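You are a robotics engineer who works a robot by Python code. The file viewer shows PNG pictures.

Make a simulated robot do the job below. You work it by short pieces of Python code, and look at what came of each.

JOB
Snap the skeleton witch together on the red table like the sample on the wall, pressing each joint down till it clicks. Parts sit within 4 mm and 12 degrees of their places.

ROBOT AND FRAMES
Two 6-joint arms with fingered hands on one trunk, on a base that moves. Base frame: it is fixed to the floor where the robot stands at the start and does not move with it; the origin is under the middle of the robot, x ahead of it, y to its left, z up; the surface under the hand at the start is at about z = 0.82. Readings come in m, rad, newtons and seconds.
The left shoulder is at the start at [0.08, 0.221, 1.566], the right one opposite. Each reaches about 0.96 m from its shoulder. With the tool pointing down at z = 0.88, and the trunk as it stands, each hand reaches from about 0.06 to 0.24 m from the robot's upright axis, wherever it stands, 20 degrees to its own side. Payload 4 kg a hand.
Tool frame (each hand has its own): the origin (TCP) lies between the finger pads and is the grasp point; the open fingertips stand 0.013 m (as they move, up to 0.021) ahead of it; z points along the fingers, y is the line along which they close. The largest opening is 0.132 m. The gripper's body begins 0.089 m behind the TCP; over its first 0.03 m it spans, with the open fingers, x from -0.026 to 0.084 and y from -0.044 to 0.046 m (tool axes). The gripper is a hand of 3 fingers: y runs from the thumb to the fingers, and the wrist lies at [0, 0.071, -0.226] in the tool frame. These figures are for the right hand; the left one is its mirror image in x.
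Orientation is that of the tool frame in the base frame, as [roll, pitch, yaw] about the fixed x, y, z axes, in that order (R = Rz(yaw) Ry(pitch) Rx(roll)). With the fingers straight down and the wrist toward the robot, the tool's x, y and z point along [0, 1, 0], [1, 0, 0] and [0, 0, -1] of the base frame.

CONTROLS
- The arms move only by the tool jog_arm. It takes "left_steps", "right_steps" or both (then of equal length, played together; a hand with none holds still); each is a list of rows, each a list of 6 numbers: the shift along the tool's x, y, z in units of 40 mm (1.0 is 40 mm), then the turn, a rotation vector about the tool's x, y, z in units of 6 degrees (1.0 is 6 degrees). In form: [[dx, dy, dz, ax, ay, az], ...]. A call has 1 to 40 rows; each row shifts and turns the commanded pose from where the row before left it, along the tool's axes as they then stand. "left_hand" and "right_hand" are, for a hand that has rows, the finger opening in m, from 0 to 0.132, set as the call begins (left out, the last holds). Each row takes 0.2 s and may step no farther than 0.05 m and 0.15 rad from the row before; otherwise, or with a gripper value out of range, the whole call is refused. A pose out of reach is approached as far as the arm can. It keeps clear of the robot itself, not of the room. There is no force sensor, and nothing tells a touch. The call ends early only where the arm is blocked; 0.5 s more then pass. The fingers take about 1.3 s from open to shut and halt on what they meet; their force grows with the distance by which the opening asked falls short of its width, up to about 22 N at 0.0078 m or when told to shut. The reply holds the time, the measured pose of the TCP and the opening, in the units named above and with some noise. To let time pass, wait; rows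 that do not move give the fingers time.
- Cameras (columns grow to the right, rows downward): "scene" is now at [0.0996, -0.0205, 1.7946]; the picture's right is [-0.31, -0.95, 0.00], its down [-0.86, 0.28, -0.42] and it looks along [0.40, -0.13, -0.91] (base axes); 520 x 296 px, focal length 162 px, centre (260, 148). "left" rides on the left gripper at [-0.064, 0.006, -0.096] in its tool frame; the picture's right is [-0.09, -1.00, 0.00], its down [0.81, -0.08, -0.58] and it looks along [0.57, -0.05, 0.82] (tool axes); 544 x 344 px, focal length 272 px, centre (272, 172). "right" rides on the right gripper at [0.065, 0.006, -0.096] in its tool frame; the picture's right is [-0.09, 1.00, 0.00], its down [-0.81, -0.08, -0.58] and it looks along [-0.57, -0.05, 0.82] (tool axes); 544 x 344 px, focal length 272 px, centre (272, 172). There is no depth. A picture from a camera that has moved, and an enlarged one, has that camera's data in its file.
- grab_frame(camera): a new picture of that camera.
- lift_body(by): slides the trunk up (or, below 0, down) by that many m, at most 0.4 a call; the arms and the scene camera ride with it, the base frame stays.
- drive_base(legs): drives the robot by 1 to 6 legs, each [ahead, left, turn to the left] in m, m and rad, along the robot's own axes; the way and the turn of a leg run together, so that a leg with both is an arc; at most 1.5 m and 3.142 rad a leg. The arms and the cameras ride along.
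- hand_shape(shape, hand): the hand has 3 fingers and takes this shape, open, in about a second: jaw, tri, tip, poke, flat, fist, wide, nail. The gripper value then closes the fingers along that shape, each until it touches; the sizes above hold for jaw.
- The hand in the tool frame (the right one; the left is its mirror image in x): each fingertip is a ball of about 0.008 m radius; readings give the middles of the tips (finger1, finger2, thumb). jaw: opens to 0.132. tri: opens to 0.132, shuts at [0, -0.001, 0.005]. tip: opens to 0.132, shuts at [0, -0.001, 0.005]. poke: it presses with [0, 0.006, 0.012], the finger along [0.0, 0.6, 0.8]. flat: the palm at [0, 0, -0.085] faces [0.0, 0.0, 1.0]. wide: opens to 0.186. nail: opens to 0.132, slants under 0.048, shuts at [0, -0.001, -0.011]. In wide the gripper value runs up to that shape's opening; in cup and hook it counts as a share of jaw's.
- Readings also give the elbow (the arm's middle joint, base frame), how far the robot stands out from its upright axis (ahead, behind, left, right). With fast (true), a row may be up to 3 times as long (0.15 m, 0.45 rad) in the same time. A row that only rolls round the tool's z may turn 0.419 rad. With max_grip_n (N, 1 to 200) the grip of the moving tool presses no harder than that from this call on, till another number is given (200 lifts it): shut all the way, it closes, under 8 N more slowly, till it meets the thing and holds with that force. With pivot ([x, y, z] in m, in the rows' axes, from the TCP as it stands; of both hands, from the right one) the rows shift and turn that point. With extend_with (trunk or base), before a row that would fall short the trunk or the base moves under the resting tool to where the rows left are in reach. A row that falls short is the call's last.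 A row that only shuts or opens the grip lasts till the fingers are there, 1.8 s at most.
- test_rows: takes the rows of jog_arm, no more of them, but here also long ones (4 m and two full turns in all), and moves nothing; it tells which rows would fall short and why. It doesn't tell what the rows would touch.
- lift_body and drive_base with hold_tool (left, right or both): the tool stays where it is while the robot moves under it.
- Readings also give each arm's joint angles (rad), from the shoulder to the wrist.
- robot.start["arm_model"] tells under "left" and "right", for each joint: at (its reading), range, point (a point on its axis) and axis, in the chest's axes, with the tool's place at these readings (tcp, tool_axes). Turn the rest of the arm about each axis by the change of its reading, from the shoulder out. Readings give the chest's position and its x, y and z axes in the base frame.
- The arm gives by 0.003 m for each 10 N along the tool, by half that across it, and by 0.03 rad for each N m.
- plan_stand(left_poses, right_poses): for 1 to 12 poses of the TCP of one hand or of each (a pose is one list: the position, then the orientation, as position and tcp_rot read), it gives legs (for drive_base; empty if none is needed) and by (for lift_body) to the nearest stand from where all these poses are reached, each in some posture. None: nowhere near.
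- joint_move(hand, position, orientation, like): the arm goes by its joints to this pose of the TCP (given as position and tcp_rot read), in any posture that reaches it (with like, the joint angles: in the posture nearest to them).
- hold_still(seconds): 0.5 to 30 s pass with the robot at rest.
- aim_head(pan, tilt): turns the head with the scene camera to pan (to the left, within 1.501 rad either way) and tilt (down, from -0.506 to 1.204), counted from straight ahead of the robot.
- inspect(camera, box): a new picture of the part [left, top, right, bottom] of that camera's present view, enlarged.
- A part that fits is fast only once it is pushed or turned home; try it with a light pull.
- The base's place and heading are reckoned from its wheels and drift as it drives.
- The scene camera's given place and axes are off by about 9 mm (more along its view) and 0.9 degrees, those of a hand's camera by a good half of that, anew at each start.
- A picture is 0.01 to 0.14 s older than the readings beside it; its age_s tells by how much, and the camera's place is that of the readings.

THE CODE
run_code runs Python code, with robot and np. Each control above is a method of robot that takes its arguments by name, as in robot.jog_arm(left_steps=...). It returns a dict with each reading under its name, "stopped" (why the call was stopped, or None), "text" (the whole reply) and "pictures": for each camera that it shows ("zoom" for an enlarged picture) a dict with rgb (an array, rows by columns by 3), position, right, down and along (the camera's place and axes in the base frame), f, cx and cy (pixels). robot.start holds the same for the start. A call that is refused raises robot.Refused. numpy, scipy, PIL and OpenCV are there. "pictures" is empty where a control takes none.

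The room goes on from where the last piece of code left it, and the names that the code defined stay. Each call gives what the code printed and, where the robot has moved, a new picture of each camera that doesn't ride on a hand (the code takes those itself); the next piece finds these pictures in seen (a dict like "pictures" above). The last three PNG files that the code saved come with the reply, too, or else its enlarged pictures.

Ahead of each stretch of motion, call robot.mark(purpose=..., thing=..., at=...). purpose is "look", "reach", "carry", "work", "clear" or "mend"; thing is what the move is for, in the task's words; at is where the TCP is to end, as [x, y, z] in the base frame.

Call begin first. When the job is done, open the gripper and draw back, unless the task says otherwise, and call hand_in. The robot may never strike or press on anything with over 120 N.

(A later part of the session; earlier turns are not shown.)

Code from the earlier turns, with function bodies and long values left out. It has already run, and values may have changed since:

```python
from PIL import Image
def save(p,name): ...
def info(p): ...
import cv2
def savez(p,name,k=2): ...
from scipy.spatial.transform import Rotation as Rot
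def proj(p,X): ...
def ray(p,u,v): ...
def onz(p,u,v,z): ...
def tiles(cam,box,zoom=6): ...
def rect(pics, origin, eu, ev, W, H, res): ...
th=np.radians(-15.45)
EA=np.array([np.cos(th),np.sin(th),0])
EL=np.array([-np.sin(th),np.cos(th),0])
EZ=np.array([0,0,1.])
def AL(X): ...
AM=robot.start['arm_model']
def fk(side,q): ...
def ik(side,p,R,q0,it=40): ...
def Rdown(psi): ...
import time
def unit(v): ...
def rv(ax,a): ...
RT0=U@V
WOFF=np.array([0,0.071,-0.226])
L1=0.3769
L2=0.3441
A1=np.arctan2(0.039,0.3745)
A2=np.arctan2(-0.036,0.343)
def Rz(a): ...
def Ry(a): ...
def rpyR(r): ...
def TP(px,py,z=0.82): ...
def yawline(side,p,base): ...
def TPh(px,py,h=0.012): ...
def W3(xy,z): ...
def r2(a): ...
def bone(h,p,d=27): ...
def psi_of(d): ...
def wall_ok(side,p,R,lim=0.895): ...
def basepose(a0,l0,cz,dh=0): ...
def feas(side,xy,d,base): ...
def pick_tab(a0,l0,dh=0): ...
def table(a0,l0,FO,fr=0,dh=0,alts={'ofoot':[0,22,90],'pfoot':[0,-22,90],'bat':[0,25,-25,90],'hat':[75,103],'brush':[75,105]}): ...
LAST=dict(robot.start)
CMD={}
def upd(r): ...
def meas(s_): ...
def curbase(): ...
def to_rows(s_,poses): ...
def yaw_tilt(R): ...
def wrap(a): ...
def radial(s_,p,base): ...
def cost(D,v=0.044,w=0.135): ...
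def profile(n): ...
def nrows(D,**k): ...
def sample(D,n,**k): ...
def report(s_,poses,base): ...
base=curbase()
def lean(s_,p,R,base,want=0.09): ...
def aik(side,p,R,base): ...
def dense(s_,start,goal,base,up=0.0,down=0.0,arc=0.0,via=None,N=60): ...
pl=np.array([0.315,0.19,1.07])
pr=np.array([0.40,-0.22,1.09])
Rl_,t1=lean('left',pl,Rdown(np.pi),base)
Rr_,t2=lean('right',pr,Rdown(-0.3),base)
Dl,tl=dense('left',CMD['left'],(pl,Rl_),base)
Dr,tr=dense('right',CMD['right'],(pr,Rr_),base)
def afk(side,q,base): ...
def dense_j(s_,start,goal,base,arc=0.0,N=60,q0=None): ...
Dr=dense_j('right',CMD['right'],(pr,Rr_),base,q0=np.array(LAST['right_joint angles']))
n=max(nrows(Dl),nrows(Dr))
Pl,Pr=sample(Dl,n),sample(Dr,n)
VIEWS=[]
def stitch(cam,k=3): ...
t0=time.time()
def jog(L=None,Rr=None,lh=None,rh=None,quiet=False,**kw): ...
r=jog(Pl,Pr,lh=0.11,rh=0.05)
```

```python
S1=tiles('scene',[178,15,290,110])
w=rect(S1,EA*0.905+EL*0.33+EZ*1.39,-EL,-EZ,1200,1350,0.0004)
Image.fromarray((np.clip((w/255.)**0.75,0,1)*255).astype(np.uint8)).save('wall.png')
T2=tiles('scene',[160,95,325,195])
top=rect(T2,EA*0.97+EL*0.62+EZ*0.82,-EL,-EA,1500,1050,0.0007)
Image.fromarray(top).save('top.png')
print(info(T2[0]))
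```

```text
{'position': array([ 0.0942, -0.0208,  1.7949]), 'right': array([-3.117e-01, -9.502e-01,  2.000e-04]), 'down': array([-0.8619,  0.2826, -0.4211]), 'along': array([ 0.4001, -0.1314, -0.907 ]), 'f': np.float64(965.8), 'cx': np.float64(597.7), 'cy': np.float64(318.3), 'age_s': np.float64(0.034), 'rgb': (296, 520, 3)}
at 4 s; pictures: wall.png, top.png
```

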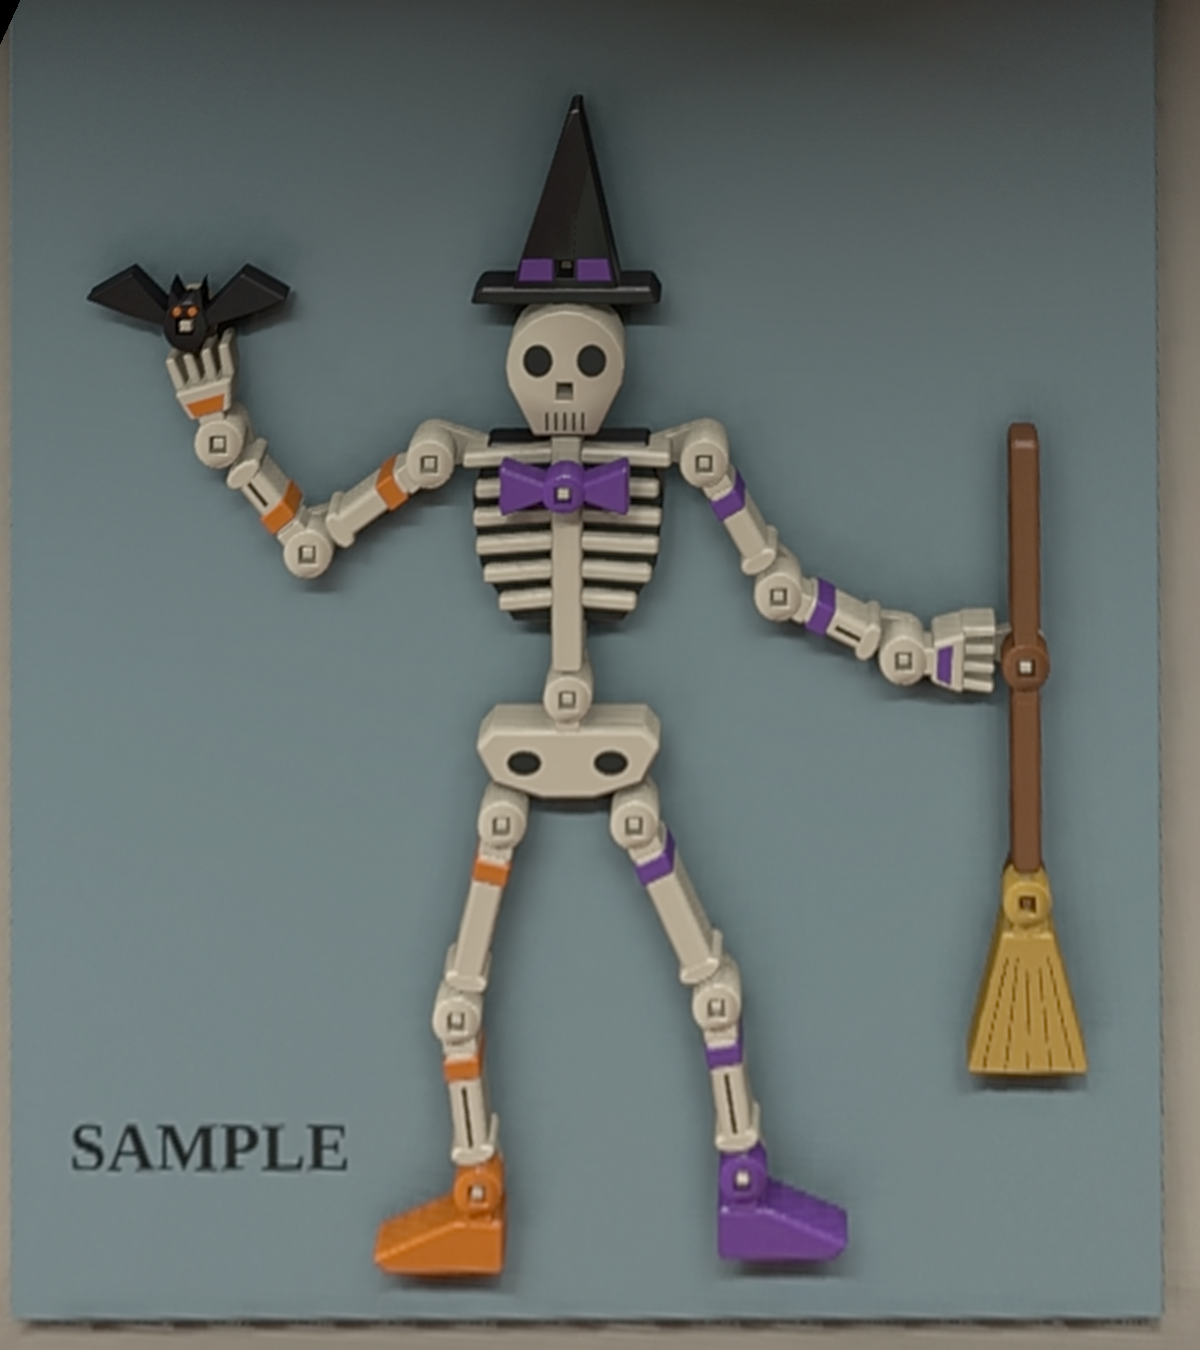

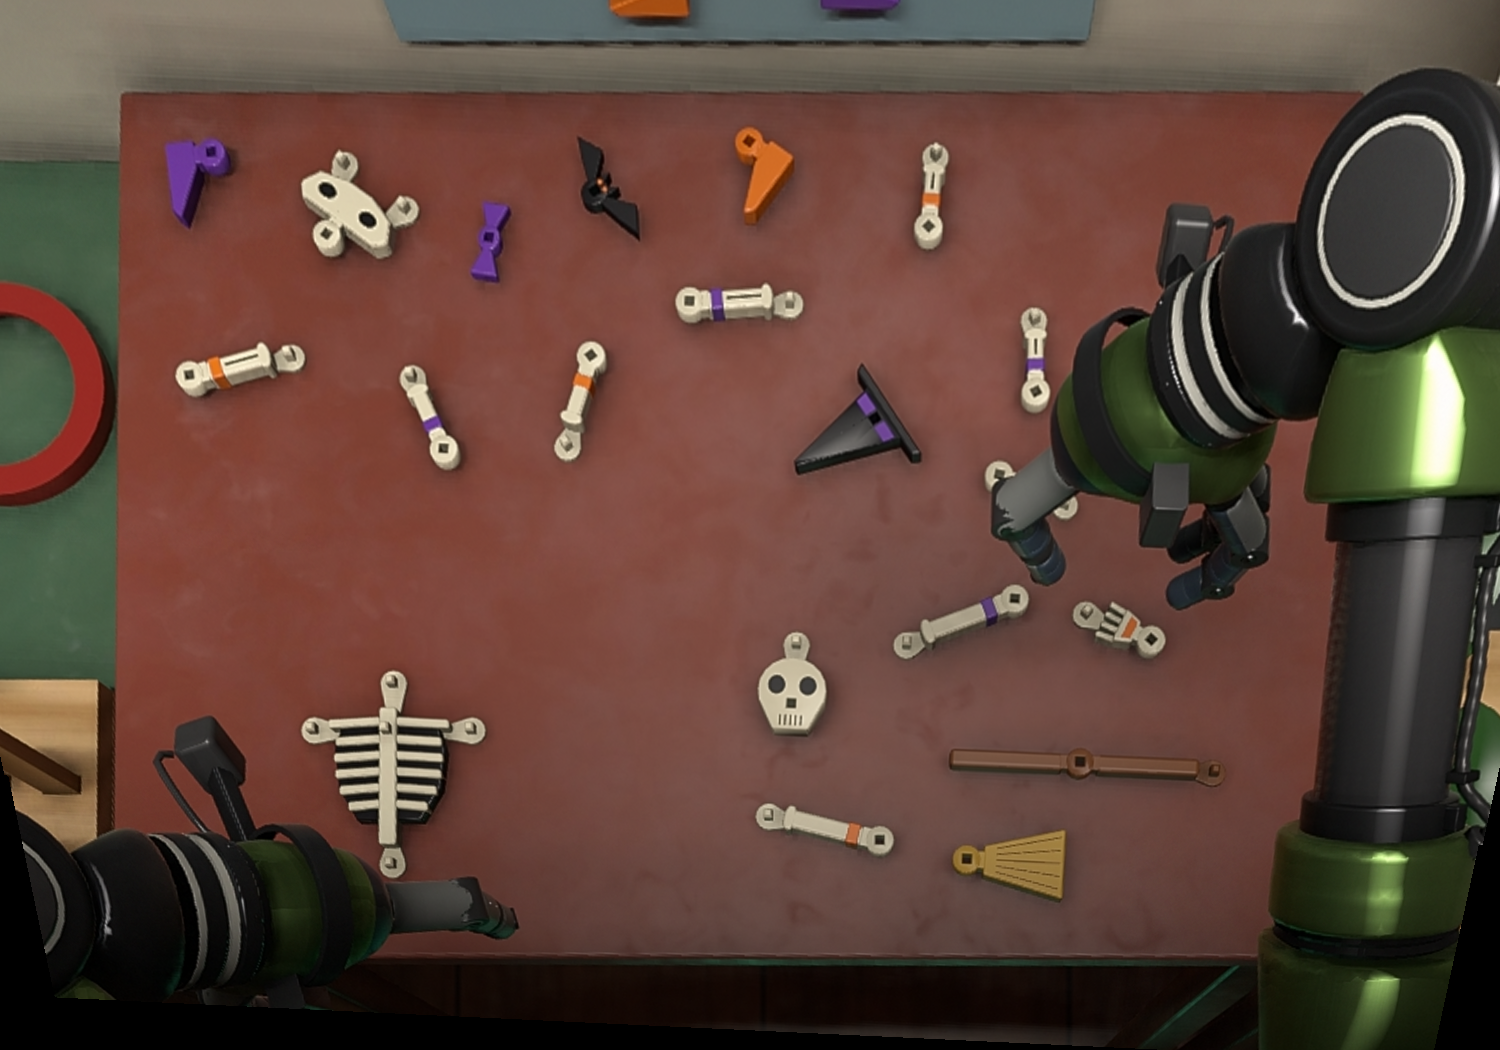

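```python
b=LAST['robot x, y, heading']; goal=EA*0.14+EL*0.15; dth=th-b[2]
d=Rz(b[2]).T@(goal-np.array([b[0],b[1],0]))
V=np.array([[np.sin(dth)/dth,-(1-np.cos(dth))/dth],[(1-np.cos(dth))/dth,np.sin(dth)/dth]])
leg=np.linalg.solve(V,d[:2]); print(leg,dth)
r=upd(robot.drive_base(legs=[[float(leg[0]),float(leg[1]),float(dth)]])); print(r['text'])
bb=r['robot x, y, heading']; print(AL(np.array([bb[0],bb[1],0])))
savez(robot.grab_frame(camera='left')['pictures']['left'],'l.png'); savez(robot.grab_frame(camera='right')['pictures']['right'],'r.png')
```

```text
[0.16014021 0.13190836] -0.2676533694331239
time_s: 6.2
left_position: [0.5341, 0.2047, 1.0694]
left_tcp_rot: [-3.13, 0.089, 2.871]
left_opening: 0.1095
left_shape: jaw
left_fingertips: [[-0.0125, 0.0625, 0.0052], [0.0121, 0.063, 0.0052], [-0.0004, -0.0636, 0.0038]]
left_joint angles: [0.187, -0.408, 0.0, 2.351, 0.761, -1.901, 1.625]
left_elbow: [0.1983, 0.309, 1.2064]
right_position: [0.5023, -0.2104, 1.0896]
right_tcp_rot: [3.136, -0.003, -0.569]
right_opening: 0.0496
right_shape: jaw
right_fingertips: [[0.0117, 0.0325, 0.0058], [-0.0125, 0.0326, 0.0052], [0.0006, -0.0341, 0.004]]
right_joint angles: [0.22, -0.145, 0.0, 2.204, 0.737, -1.892, 1.948]
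right_elbow: [0.1782, -0.1158, 1.1889]
trunk travel left (down, up): [-0.818, 0.022]
robot x, y, heading: [0.1733, 0.1123, -0.276]
stands out: [0.486, 0.29, 0.32, 0.343]
chest position: [0.18, 0.1102, 1.5644]
chest axes: [[0.9626, -0.2708, -0.0024], [0.2708, 0.9626, -0.0007], [0.0025, 0.0001, 1.0]]
head pan, tilt: [-0.318, 1.134]
[0.137 0.154 0.   ]
at 6 s; pictures: scene, l.png, r.png
```

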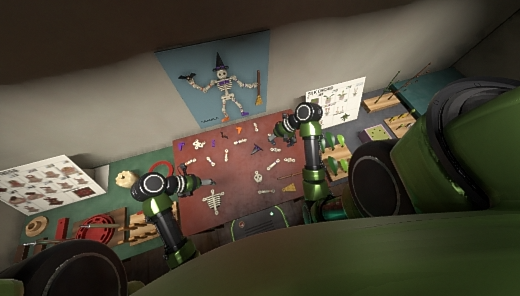

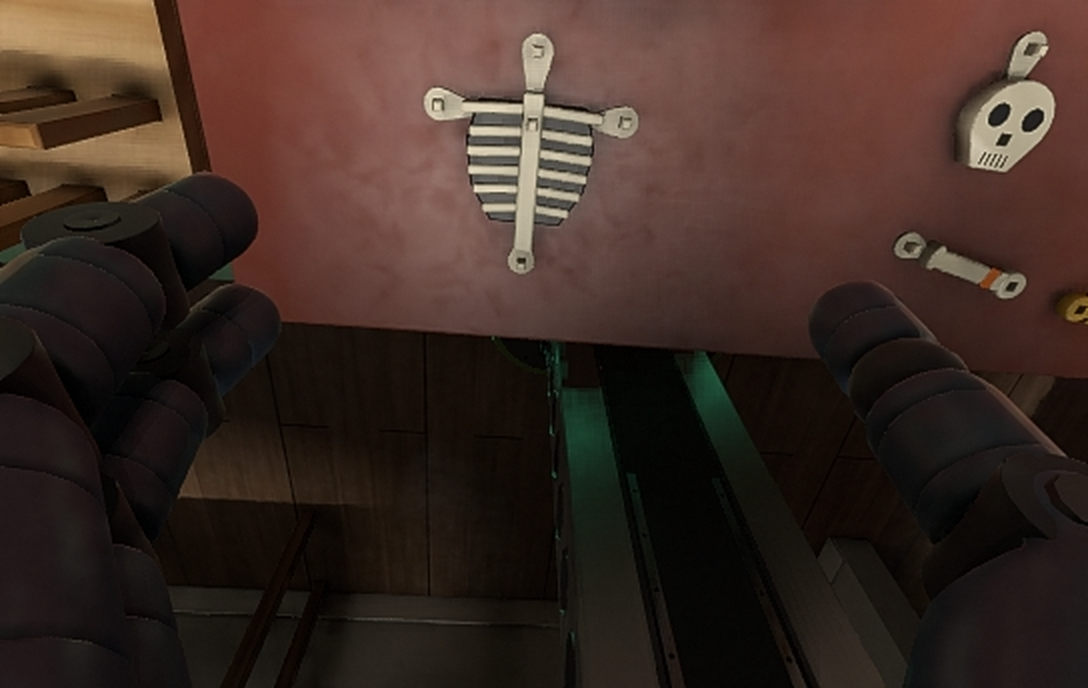

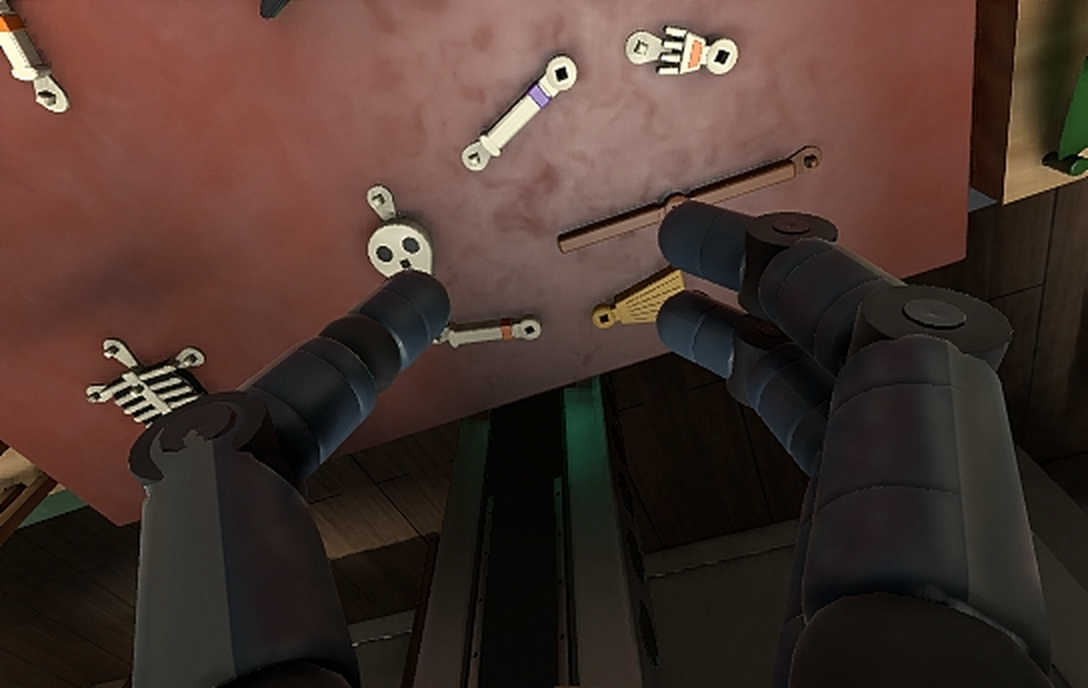

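```python
import os
def blank(): Image.new('RGB',(8,8)).save('_.png')
CAL={'left':np.zeros(6),'right':np.zeros(6)}   # correction in the camera frame: shift(3), rotvec(3)
def cor(p,cal=None):
    cam=p.get('cam')
    if cam not in CAL: return p
    c=CAL[cam] if cal is None else cal
    Rc=np.c_[p['right'],p['down'],p['along']].astype(float); U,_,V=np.linalg.svd(Rc); Rc=U@V
    q=dict(p); q['position']=np.array(p['position'])+Rc@c[:3]; R2=Rc@Rot.from_rotvec(c[3:]).as_matrix()
    q['right'],q['down'],q['along']=R2.T; q['cam']=None; return q
def frame(cam):
    p=robot.grab_frame(camera=cam)['pictures'][cam]; p['cam']=cam; p['t']=LAST['time_s']
    if cam!='scene': p['tool']=meas(cam)
    return p
def zoom_at(full,X,k=6):
    cam=full['cam']; H,W=full['rgb'].shape[:2]; u,v=proj(cor(full),X)
    if not(0<u<W and 0<v<H) or (np.array(X)-full['position'])@full['along']<0: return None
    w,h=int(round(W/k)),int(round(H/k)); x=int(np.clip(round(u-w/2),0,W-w)); y=int(np.clip(round(v-h/2),0,H-h))
    p=robot.inspect(camera=cam,box=[x,y,x+w,y+h])['pictures']['zoom']; p['cam']=cam; p['t']=full['t']; p['tool']=full.get('tool'); return p
# features in the scene mosaic (px) and their rough heights
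FE=dict(rib_neck=(391,681),rib_shL=(312,728),rib_shR=(472,729),rib_spine=(390,860),rib_bow=(385,728),
 pelvis_h=(326,233),pelvis_pP=(342,159),pelvis_pO=(404,206),bow_h=(489,237),bat_h=(595,191),ofoot_h=(749,141),pfoot_h=(211,151),
 oshin_h=(189,374),oshin_p=(290,354),pshin_h=(689,300),pshin_p=(790,300),pupper_h=(443,448),pupper_p=(411,374),oupper_h=(591,355),oupper_p=(566,442),
 hat_h=(875,419),pfore_h=(1036,391),pfore_p=(1034,316),ofore_h=(929,227),ofore_p=(936,152),phand_h=(999,474),phand_p=(1066,502),ohand_h=(1151,639),ohand_p=(1086,612),
 pthigh_h=(1015,598),pthigh_p=(906,642),skull_h=(791,703),skull_p=(796,642),othigh_h=(880,840),othigh_p=(768,815),broom_h=(1080,762),broom_p=(1214,770),brush_h=(967,858))
FL=frame('left'); FR=frame('right')
obs=[('rib_neck',FL,(538,49)),('rib_spine',FL,(521,260)),('skull_p',FL,(1038,49)),('othigh_h',FL,(1012,286)),('ohand_h',FR,(722,56)),('pthigh_h',FR,(562,73)),('brush_h',FR,(603,318)),('broom_p',FR,(813,160)),('rib_neck',FR,(113,349)),('skull_p',FR,(380,198))]
for n,p,(u,v) in obs:
    X=onz(p,u/2,v/2,0.832); print(n,p['cam'],np.round(X,4),np.round(X-W3(TPh(*FE[n]),0.832),4))
```

```text
rib_neck left [0.5778 0.1958 0.832 ] [ 0.0126 -0.0154  0.    ]
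rib_spine left [0.4584 0.2298 0.832 ] [ 0.0123 -0.015   0.    ]
skull_p left [ 0.5273 -0.0798  0.832 ] [ 0.0107 -0.0139  0.    ]
othigh_h left [ 0.3758 -0.1019  0.832 ] [ 0.0066 -0.0166  0.    ]
ohand_h right [ 0.453  -0.3052  0.832 ] [-0.0001 -0.0022  0.    ]
pthigh_h right [ 0.503  -0.2267  0.832 ] [-0.0025 -0.0068  0.    ]
brush_h right [ 0.3471 -0.1494  0.832 ] [ 0.006  -0.0093  0.    ]
broom_p right [ 0.363  -0.3237  0.832 ] [ 0.0088 -0.0029  0.    ]
rib_neck right [0.5638 0.1738 0.832 ] [-0.0014 -0.0373  0.    ]
skull_p right [ 0.5173 -0.0858  0.832 ] [ 0.0008 -0.0199  0.    ]
at 6 s; pictures: none, as the robot has not moved
```

```python
FX={n:W3(TPh(*v),0.828)+np.array([0.008,-0.014,0]) for n,v in FE.items()}
ZS=[]
def collect(cam,names=None,k=6,maxd=0.6):
    F=frame(cam); out={}
    for n in (names or FX):
        if np.linalg.norm(FX[n]-F['position'])>maxd: continue
        p=zoom_at(F,FX[n],k)
        if p is not None: p['name']=n; ZS.append(p); out[n]=p
    return F,out
def sheet(ps,name,cols=3,scale=1.0):
    from PIL import ImageDraw
    ims=[]
    for p in ps:
        im=Image.fromarray(p['rgb']).copy(); ImageDraw.Draw(im).text((3,3),str(p.get('name',''))+' '+str(p.get('cam','')),fill=(255,255,0)); ims.append(im)
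    w=max(i.width for i in ims); h=max(i.height for i in ims); rows=(len(ims)+cols-1)//cols
    S=Image.new('RGB',(w*cols,h*rows))
    for i,im in enumerate(ims): S.paste(im,((i%cols)*w,(i//cols)*h))
    S.resize((int(S.width*scale),int(S.height*scale)),Image.LANCZOS).save(name)
F1,o1=collect('left'); F2,o2=collect('right'); print(list(o1),list(o2))
r=upd(robot.lift_body(by=-0.14)); print(r['text'])
F3,o3=collect('left',maxd=0.45); F4,o4=collect('right',maxd=0.45); print(list(o3),list(o4))
savez(F3,'l.png'); savez(F4,'r.png'); sheet(list(o3.values()),'a.png')
```

```text
['rib_neck', 'rib_shL', 'rib_shR', 'rib_spine', 'rib_bow', 'skull_h', 'skull_p', 'othigh_h', 'othigh_p', 'brush_h'] ['rib_neck', 'rib_shR', 'rib_bow', 'oupper_p', 'ohand_h', 'ohand_p', 'pthigh_h', 'pthigh_p', 'skull_h', 'skull_p', 'othigh_h', 'othigh_p', 'broom_h', 'broom_p', 'brush_h']
time_s: 8.4
left_position: [0.5333, 0.2036, 0.932]
left_tcp_rot: [-3.132, 0.09, 2.872]
left_opening: 0.1095
left_shape: jaw
left_fingertips: [[-0.0125, 0.0625, 0.0052], [0.0121, 0.063, 0.0052], [-0.0004, -0.0636, 0.0038]]
left_joint angles: [0.187, -0.407, 0.0, 2.353, 0.761, -1.901, 1.627]
left_elbow: [0.1981, 0.3109, 1.0647]
right_position: [0.5015, -0.2117, 0.9509]
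right_tcp_rot: [3.137, -0.004, -0.569]
right_opening: 0.0496
right_shape: jaw
right_fingertips: [[0.0117, 0.0325, 0.0058], [-0.0125, 0.0326, 0.0052], [0.0006, -0.0341, 0.004]]
right_joint angles: [0.218, -0.145, 0.0, 2.208, 0.737, -1.894, 1.951]
right_elbow: [0.1793, -0.1189, 1.0515]
trunk travel left (down, up): [-0.678, 0.162]
robot x, y, heading: [0.1732, 0.1122, -0.276]
stands out: [0.484, 0.29, 0.319, 0.344]
chest position: [0.1787, 0.109, 1.426]
chest axes: [[0.9626, -0.2709, -0.0012], [0.2709, 0.9626, 0.0001], [0.0011, -0.0004, 1.0]]
head pan, tilt: [-0.318, 1.136]
['rib_neck', 'rib_shL', 'rib_shR', 'rib_spine', 'rib_bow'] ['ohand_h', 'ohand_p', 'pthigh_h', 'pthigh_p', 'skull_h', 'skull_p', 'othigh_h', 'othigh_p', 'broom_h', 'broom_p', 'brush_h']
at 8 s; pictures: scene, l.png, r.png, a.png
```

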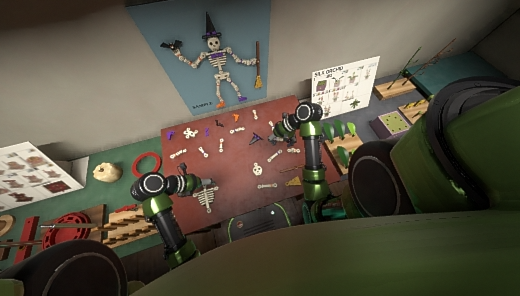

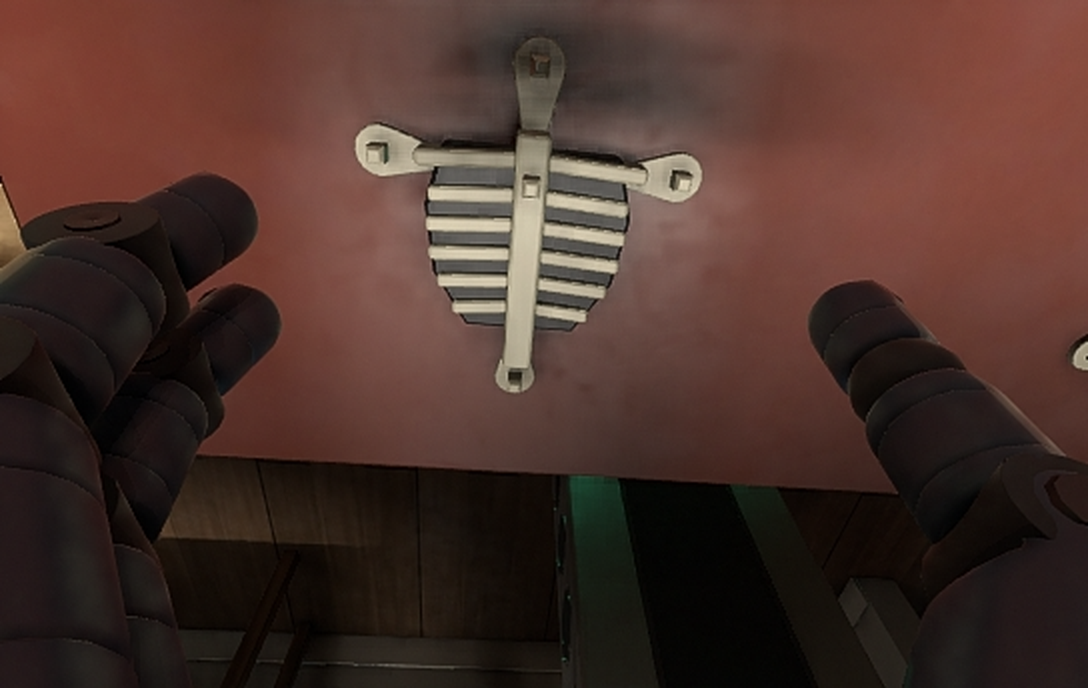

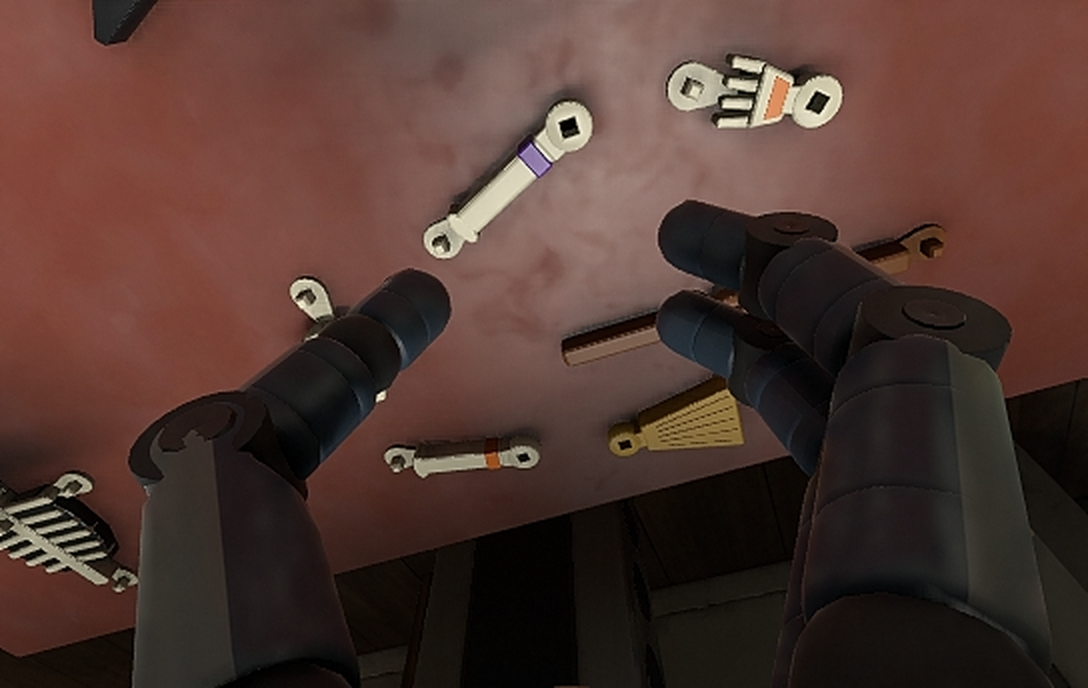

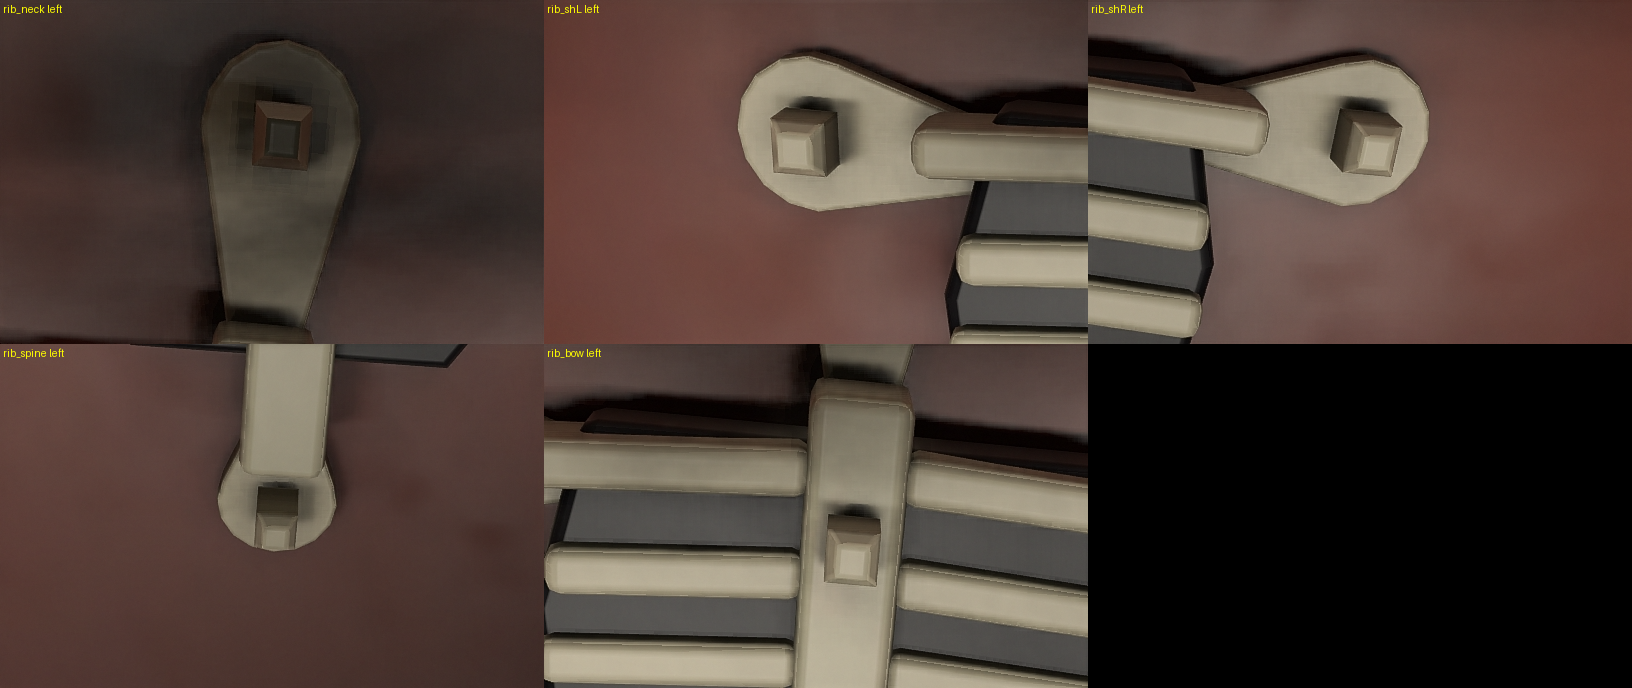

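```python
def crop(p,u,v,s=100,k=4):
    x=int(u-s); y=int(v-s); im=Image.fromarray(p['rgb']).crop((x,y,x+2*s,y+2*s)).resize((2*s*k,2*s*k),Image.BICUBIC)
    q=dict(p); q.update(rgb=np.array(im),f=p['f']*k,cx=(p['cx']-x)*k,cy=(p['cy']-y)*k); return q
cA=crop(o3['rib_shL'],265,135); cB=crop(o3['rib_spine'],277,160)
sheet([cA,cB],'a.png',2)
sheet(list(o4.values()),'b.png',3)
sheet(list(o2.values()),'c.png',4,0.75)
```

```text
at 8 s; pictures: a.png, b.png, c.png
```

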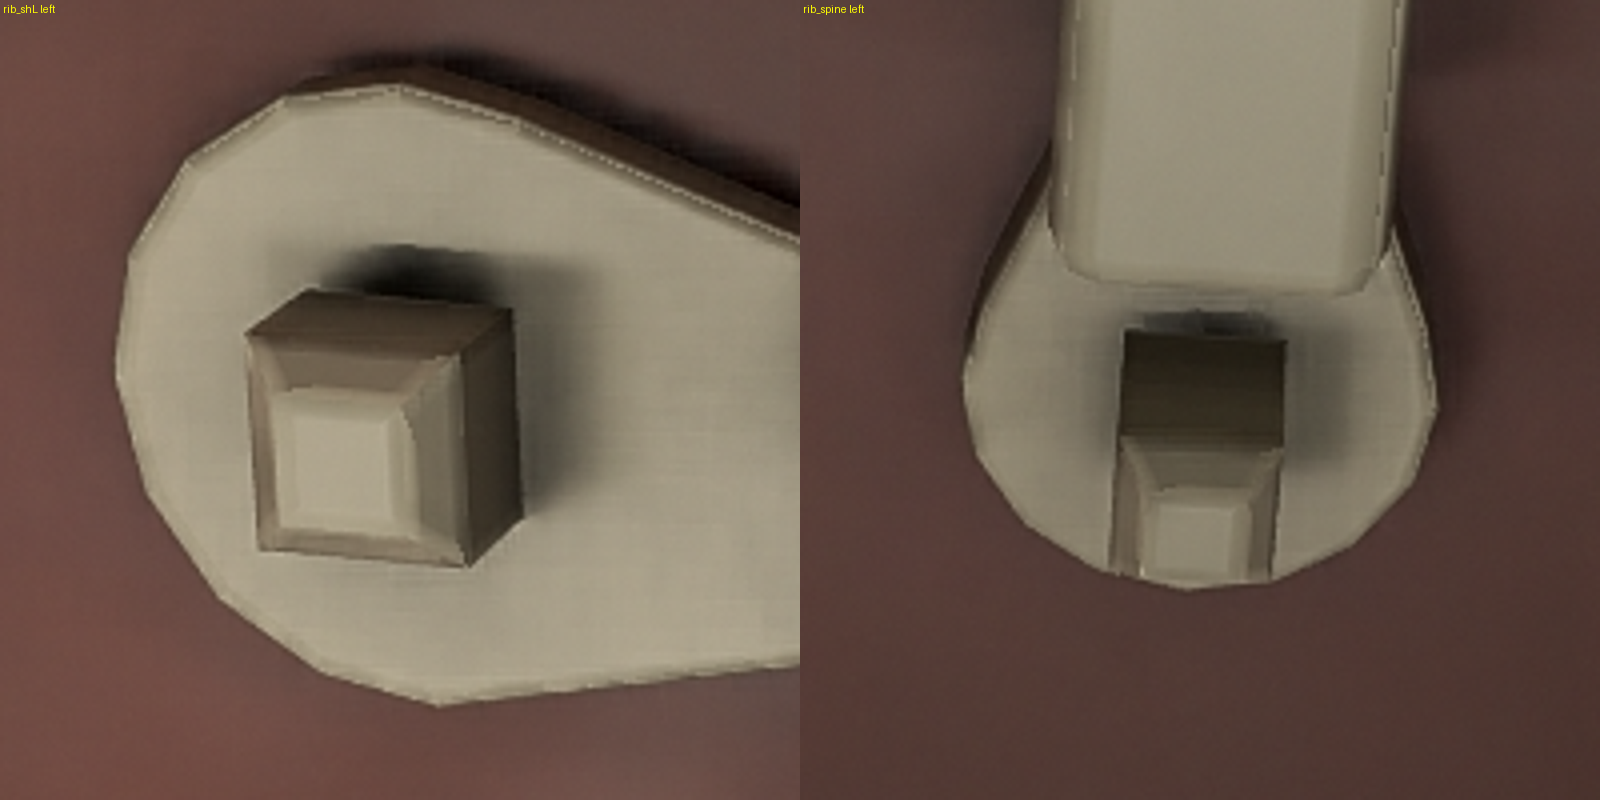

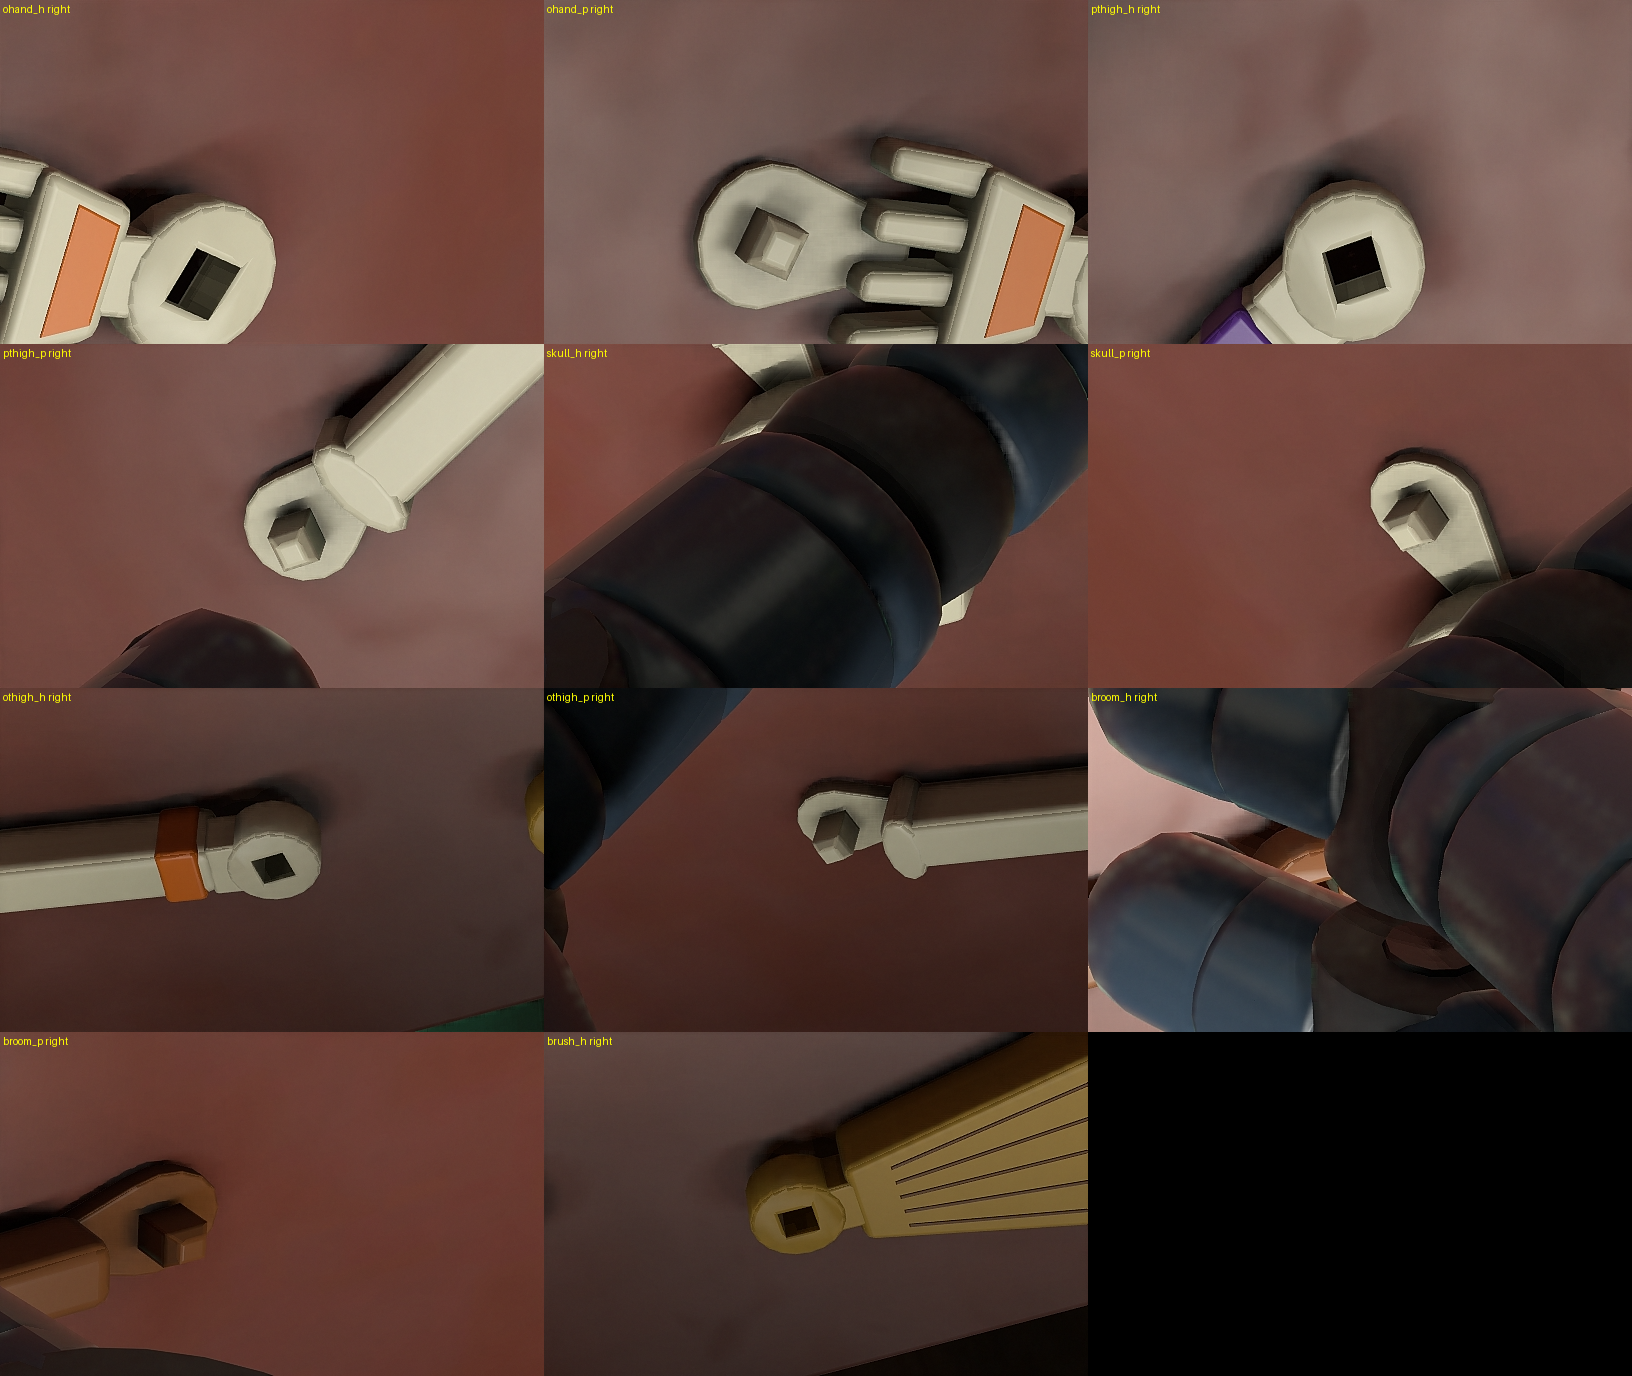

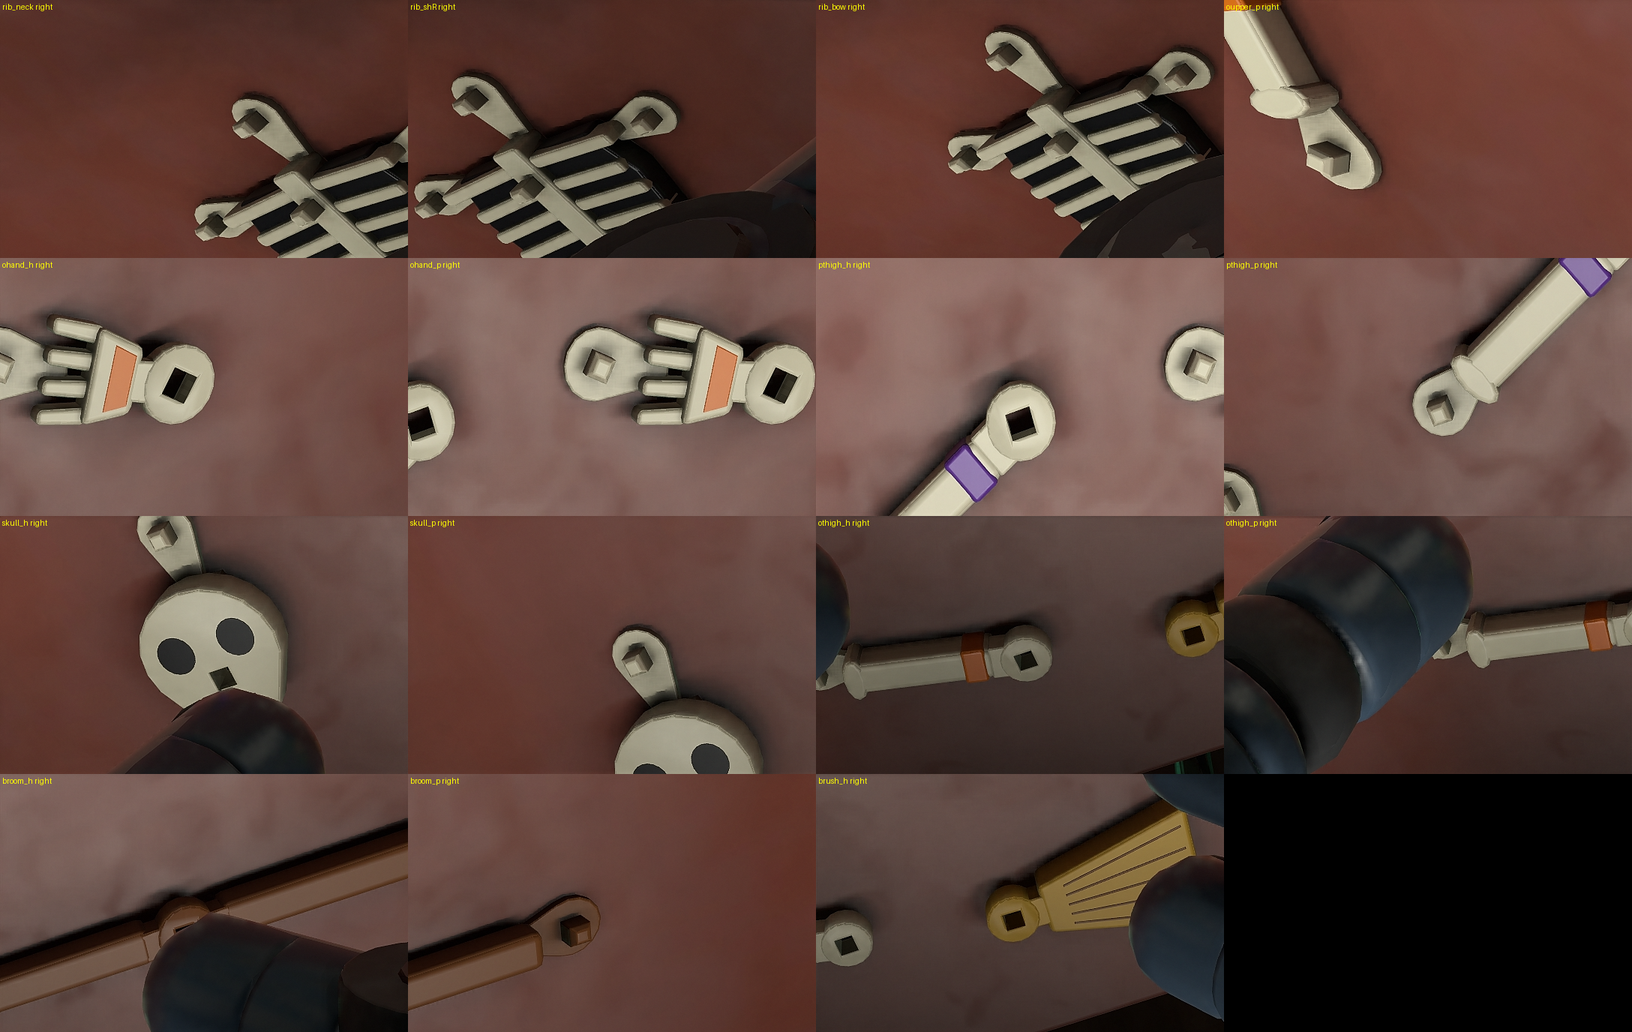

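```python
from scipy.optimize import least_squares
def sqc(c,yaw,s,z):
    o=np.array([[-1,1],[1,1],[1,-1],[-1,-1]])*s/2   # UL,UR,LR,LL in figure frame
    Rr=np.array([[np.cos(yaw),-np.sin(yaw)],[np.sin(yaw),np.cos(yaw)]])
    return np.c_[np.array(c[:2])+o@Rr.T,np.full(4,z)]
Y0=th-np.pi/2
dat=[(cA,{0:(309,290),1:(512,309),2:(524,517)},{0:(246,333),1:(461,352),2:(471,566),3:(259,549)},{0:(272,392),1:(410,402),2:(419,535),3:(281,526)},FX['rib_shL']),
     (cB,{0:(325,331),1:(486,340)},{0:(320,436),1:(484,445),2:(472,581),3:(309,572)},{0:(345,490),1:(448,497)},FX['rib_spine'])]
def res(x):
    b,t,h1,h2,yaw=x[:5]; r=[]
    for i,(p,B,S,T,_) in enumerate(dat):
        c=x[5+2*i:7+2*i]
        for D,s,z in((B,b,0),(S,b,h1),(T,t,h2)):
            uv=proj(p,sqc(c,yaw,s,0.823+z))
            for k,v in D.items(): r+=list(uv[k]-v)
    return r
s=least_squares(res,np.r_[0.007,0.004,0.006,0.009,Y0,dat[0][4][:2],dat[1][4][:2]],x_scale=0.001); print(np.round(s.x[:4]*1000,2),np.degrees(s.x[4]-Y0),s.x[5:],np.round(s.fun,1))
```

```text
[6.2  3.9  7.19 8.99] 0.1562159413715782 [0.55985443 0.25868494 0.4527587  0.23040775] [-0.2  0.6  2.5 -0.2  1.3  0.7  0.4  0.5 -2.1  0.1 -0.1  1.1  2.8  0.2
  0.8 -3.1 -2.8 -1.4 -3.6  2.   1.3 -0.4  0.2  0.   0.4  1.3 -2.1 -0.7
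 -0.7  0.7  0.3  0.3 -0.1 -0.7  0.2 -0.3  1.7 -0.7]
at 8 s; pictures: none, as the robot has not moved
```

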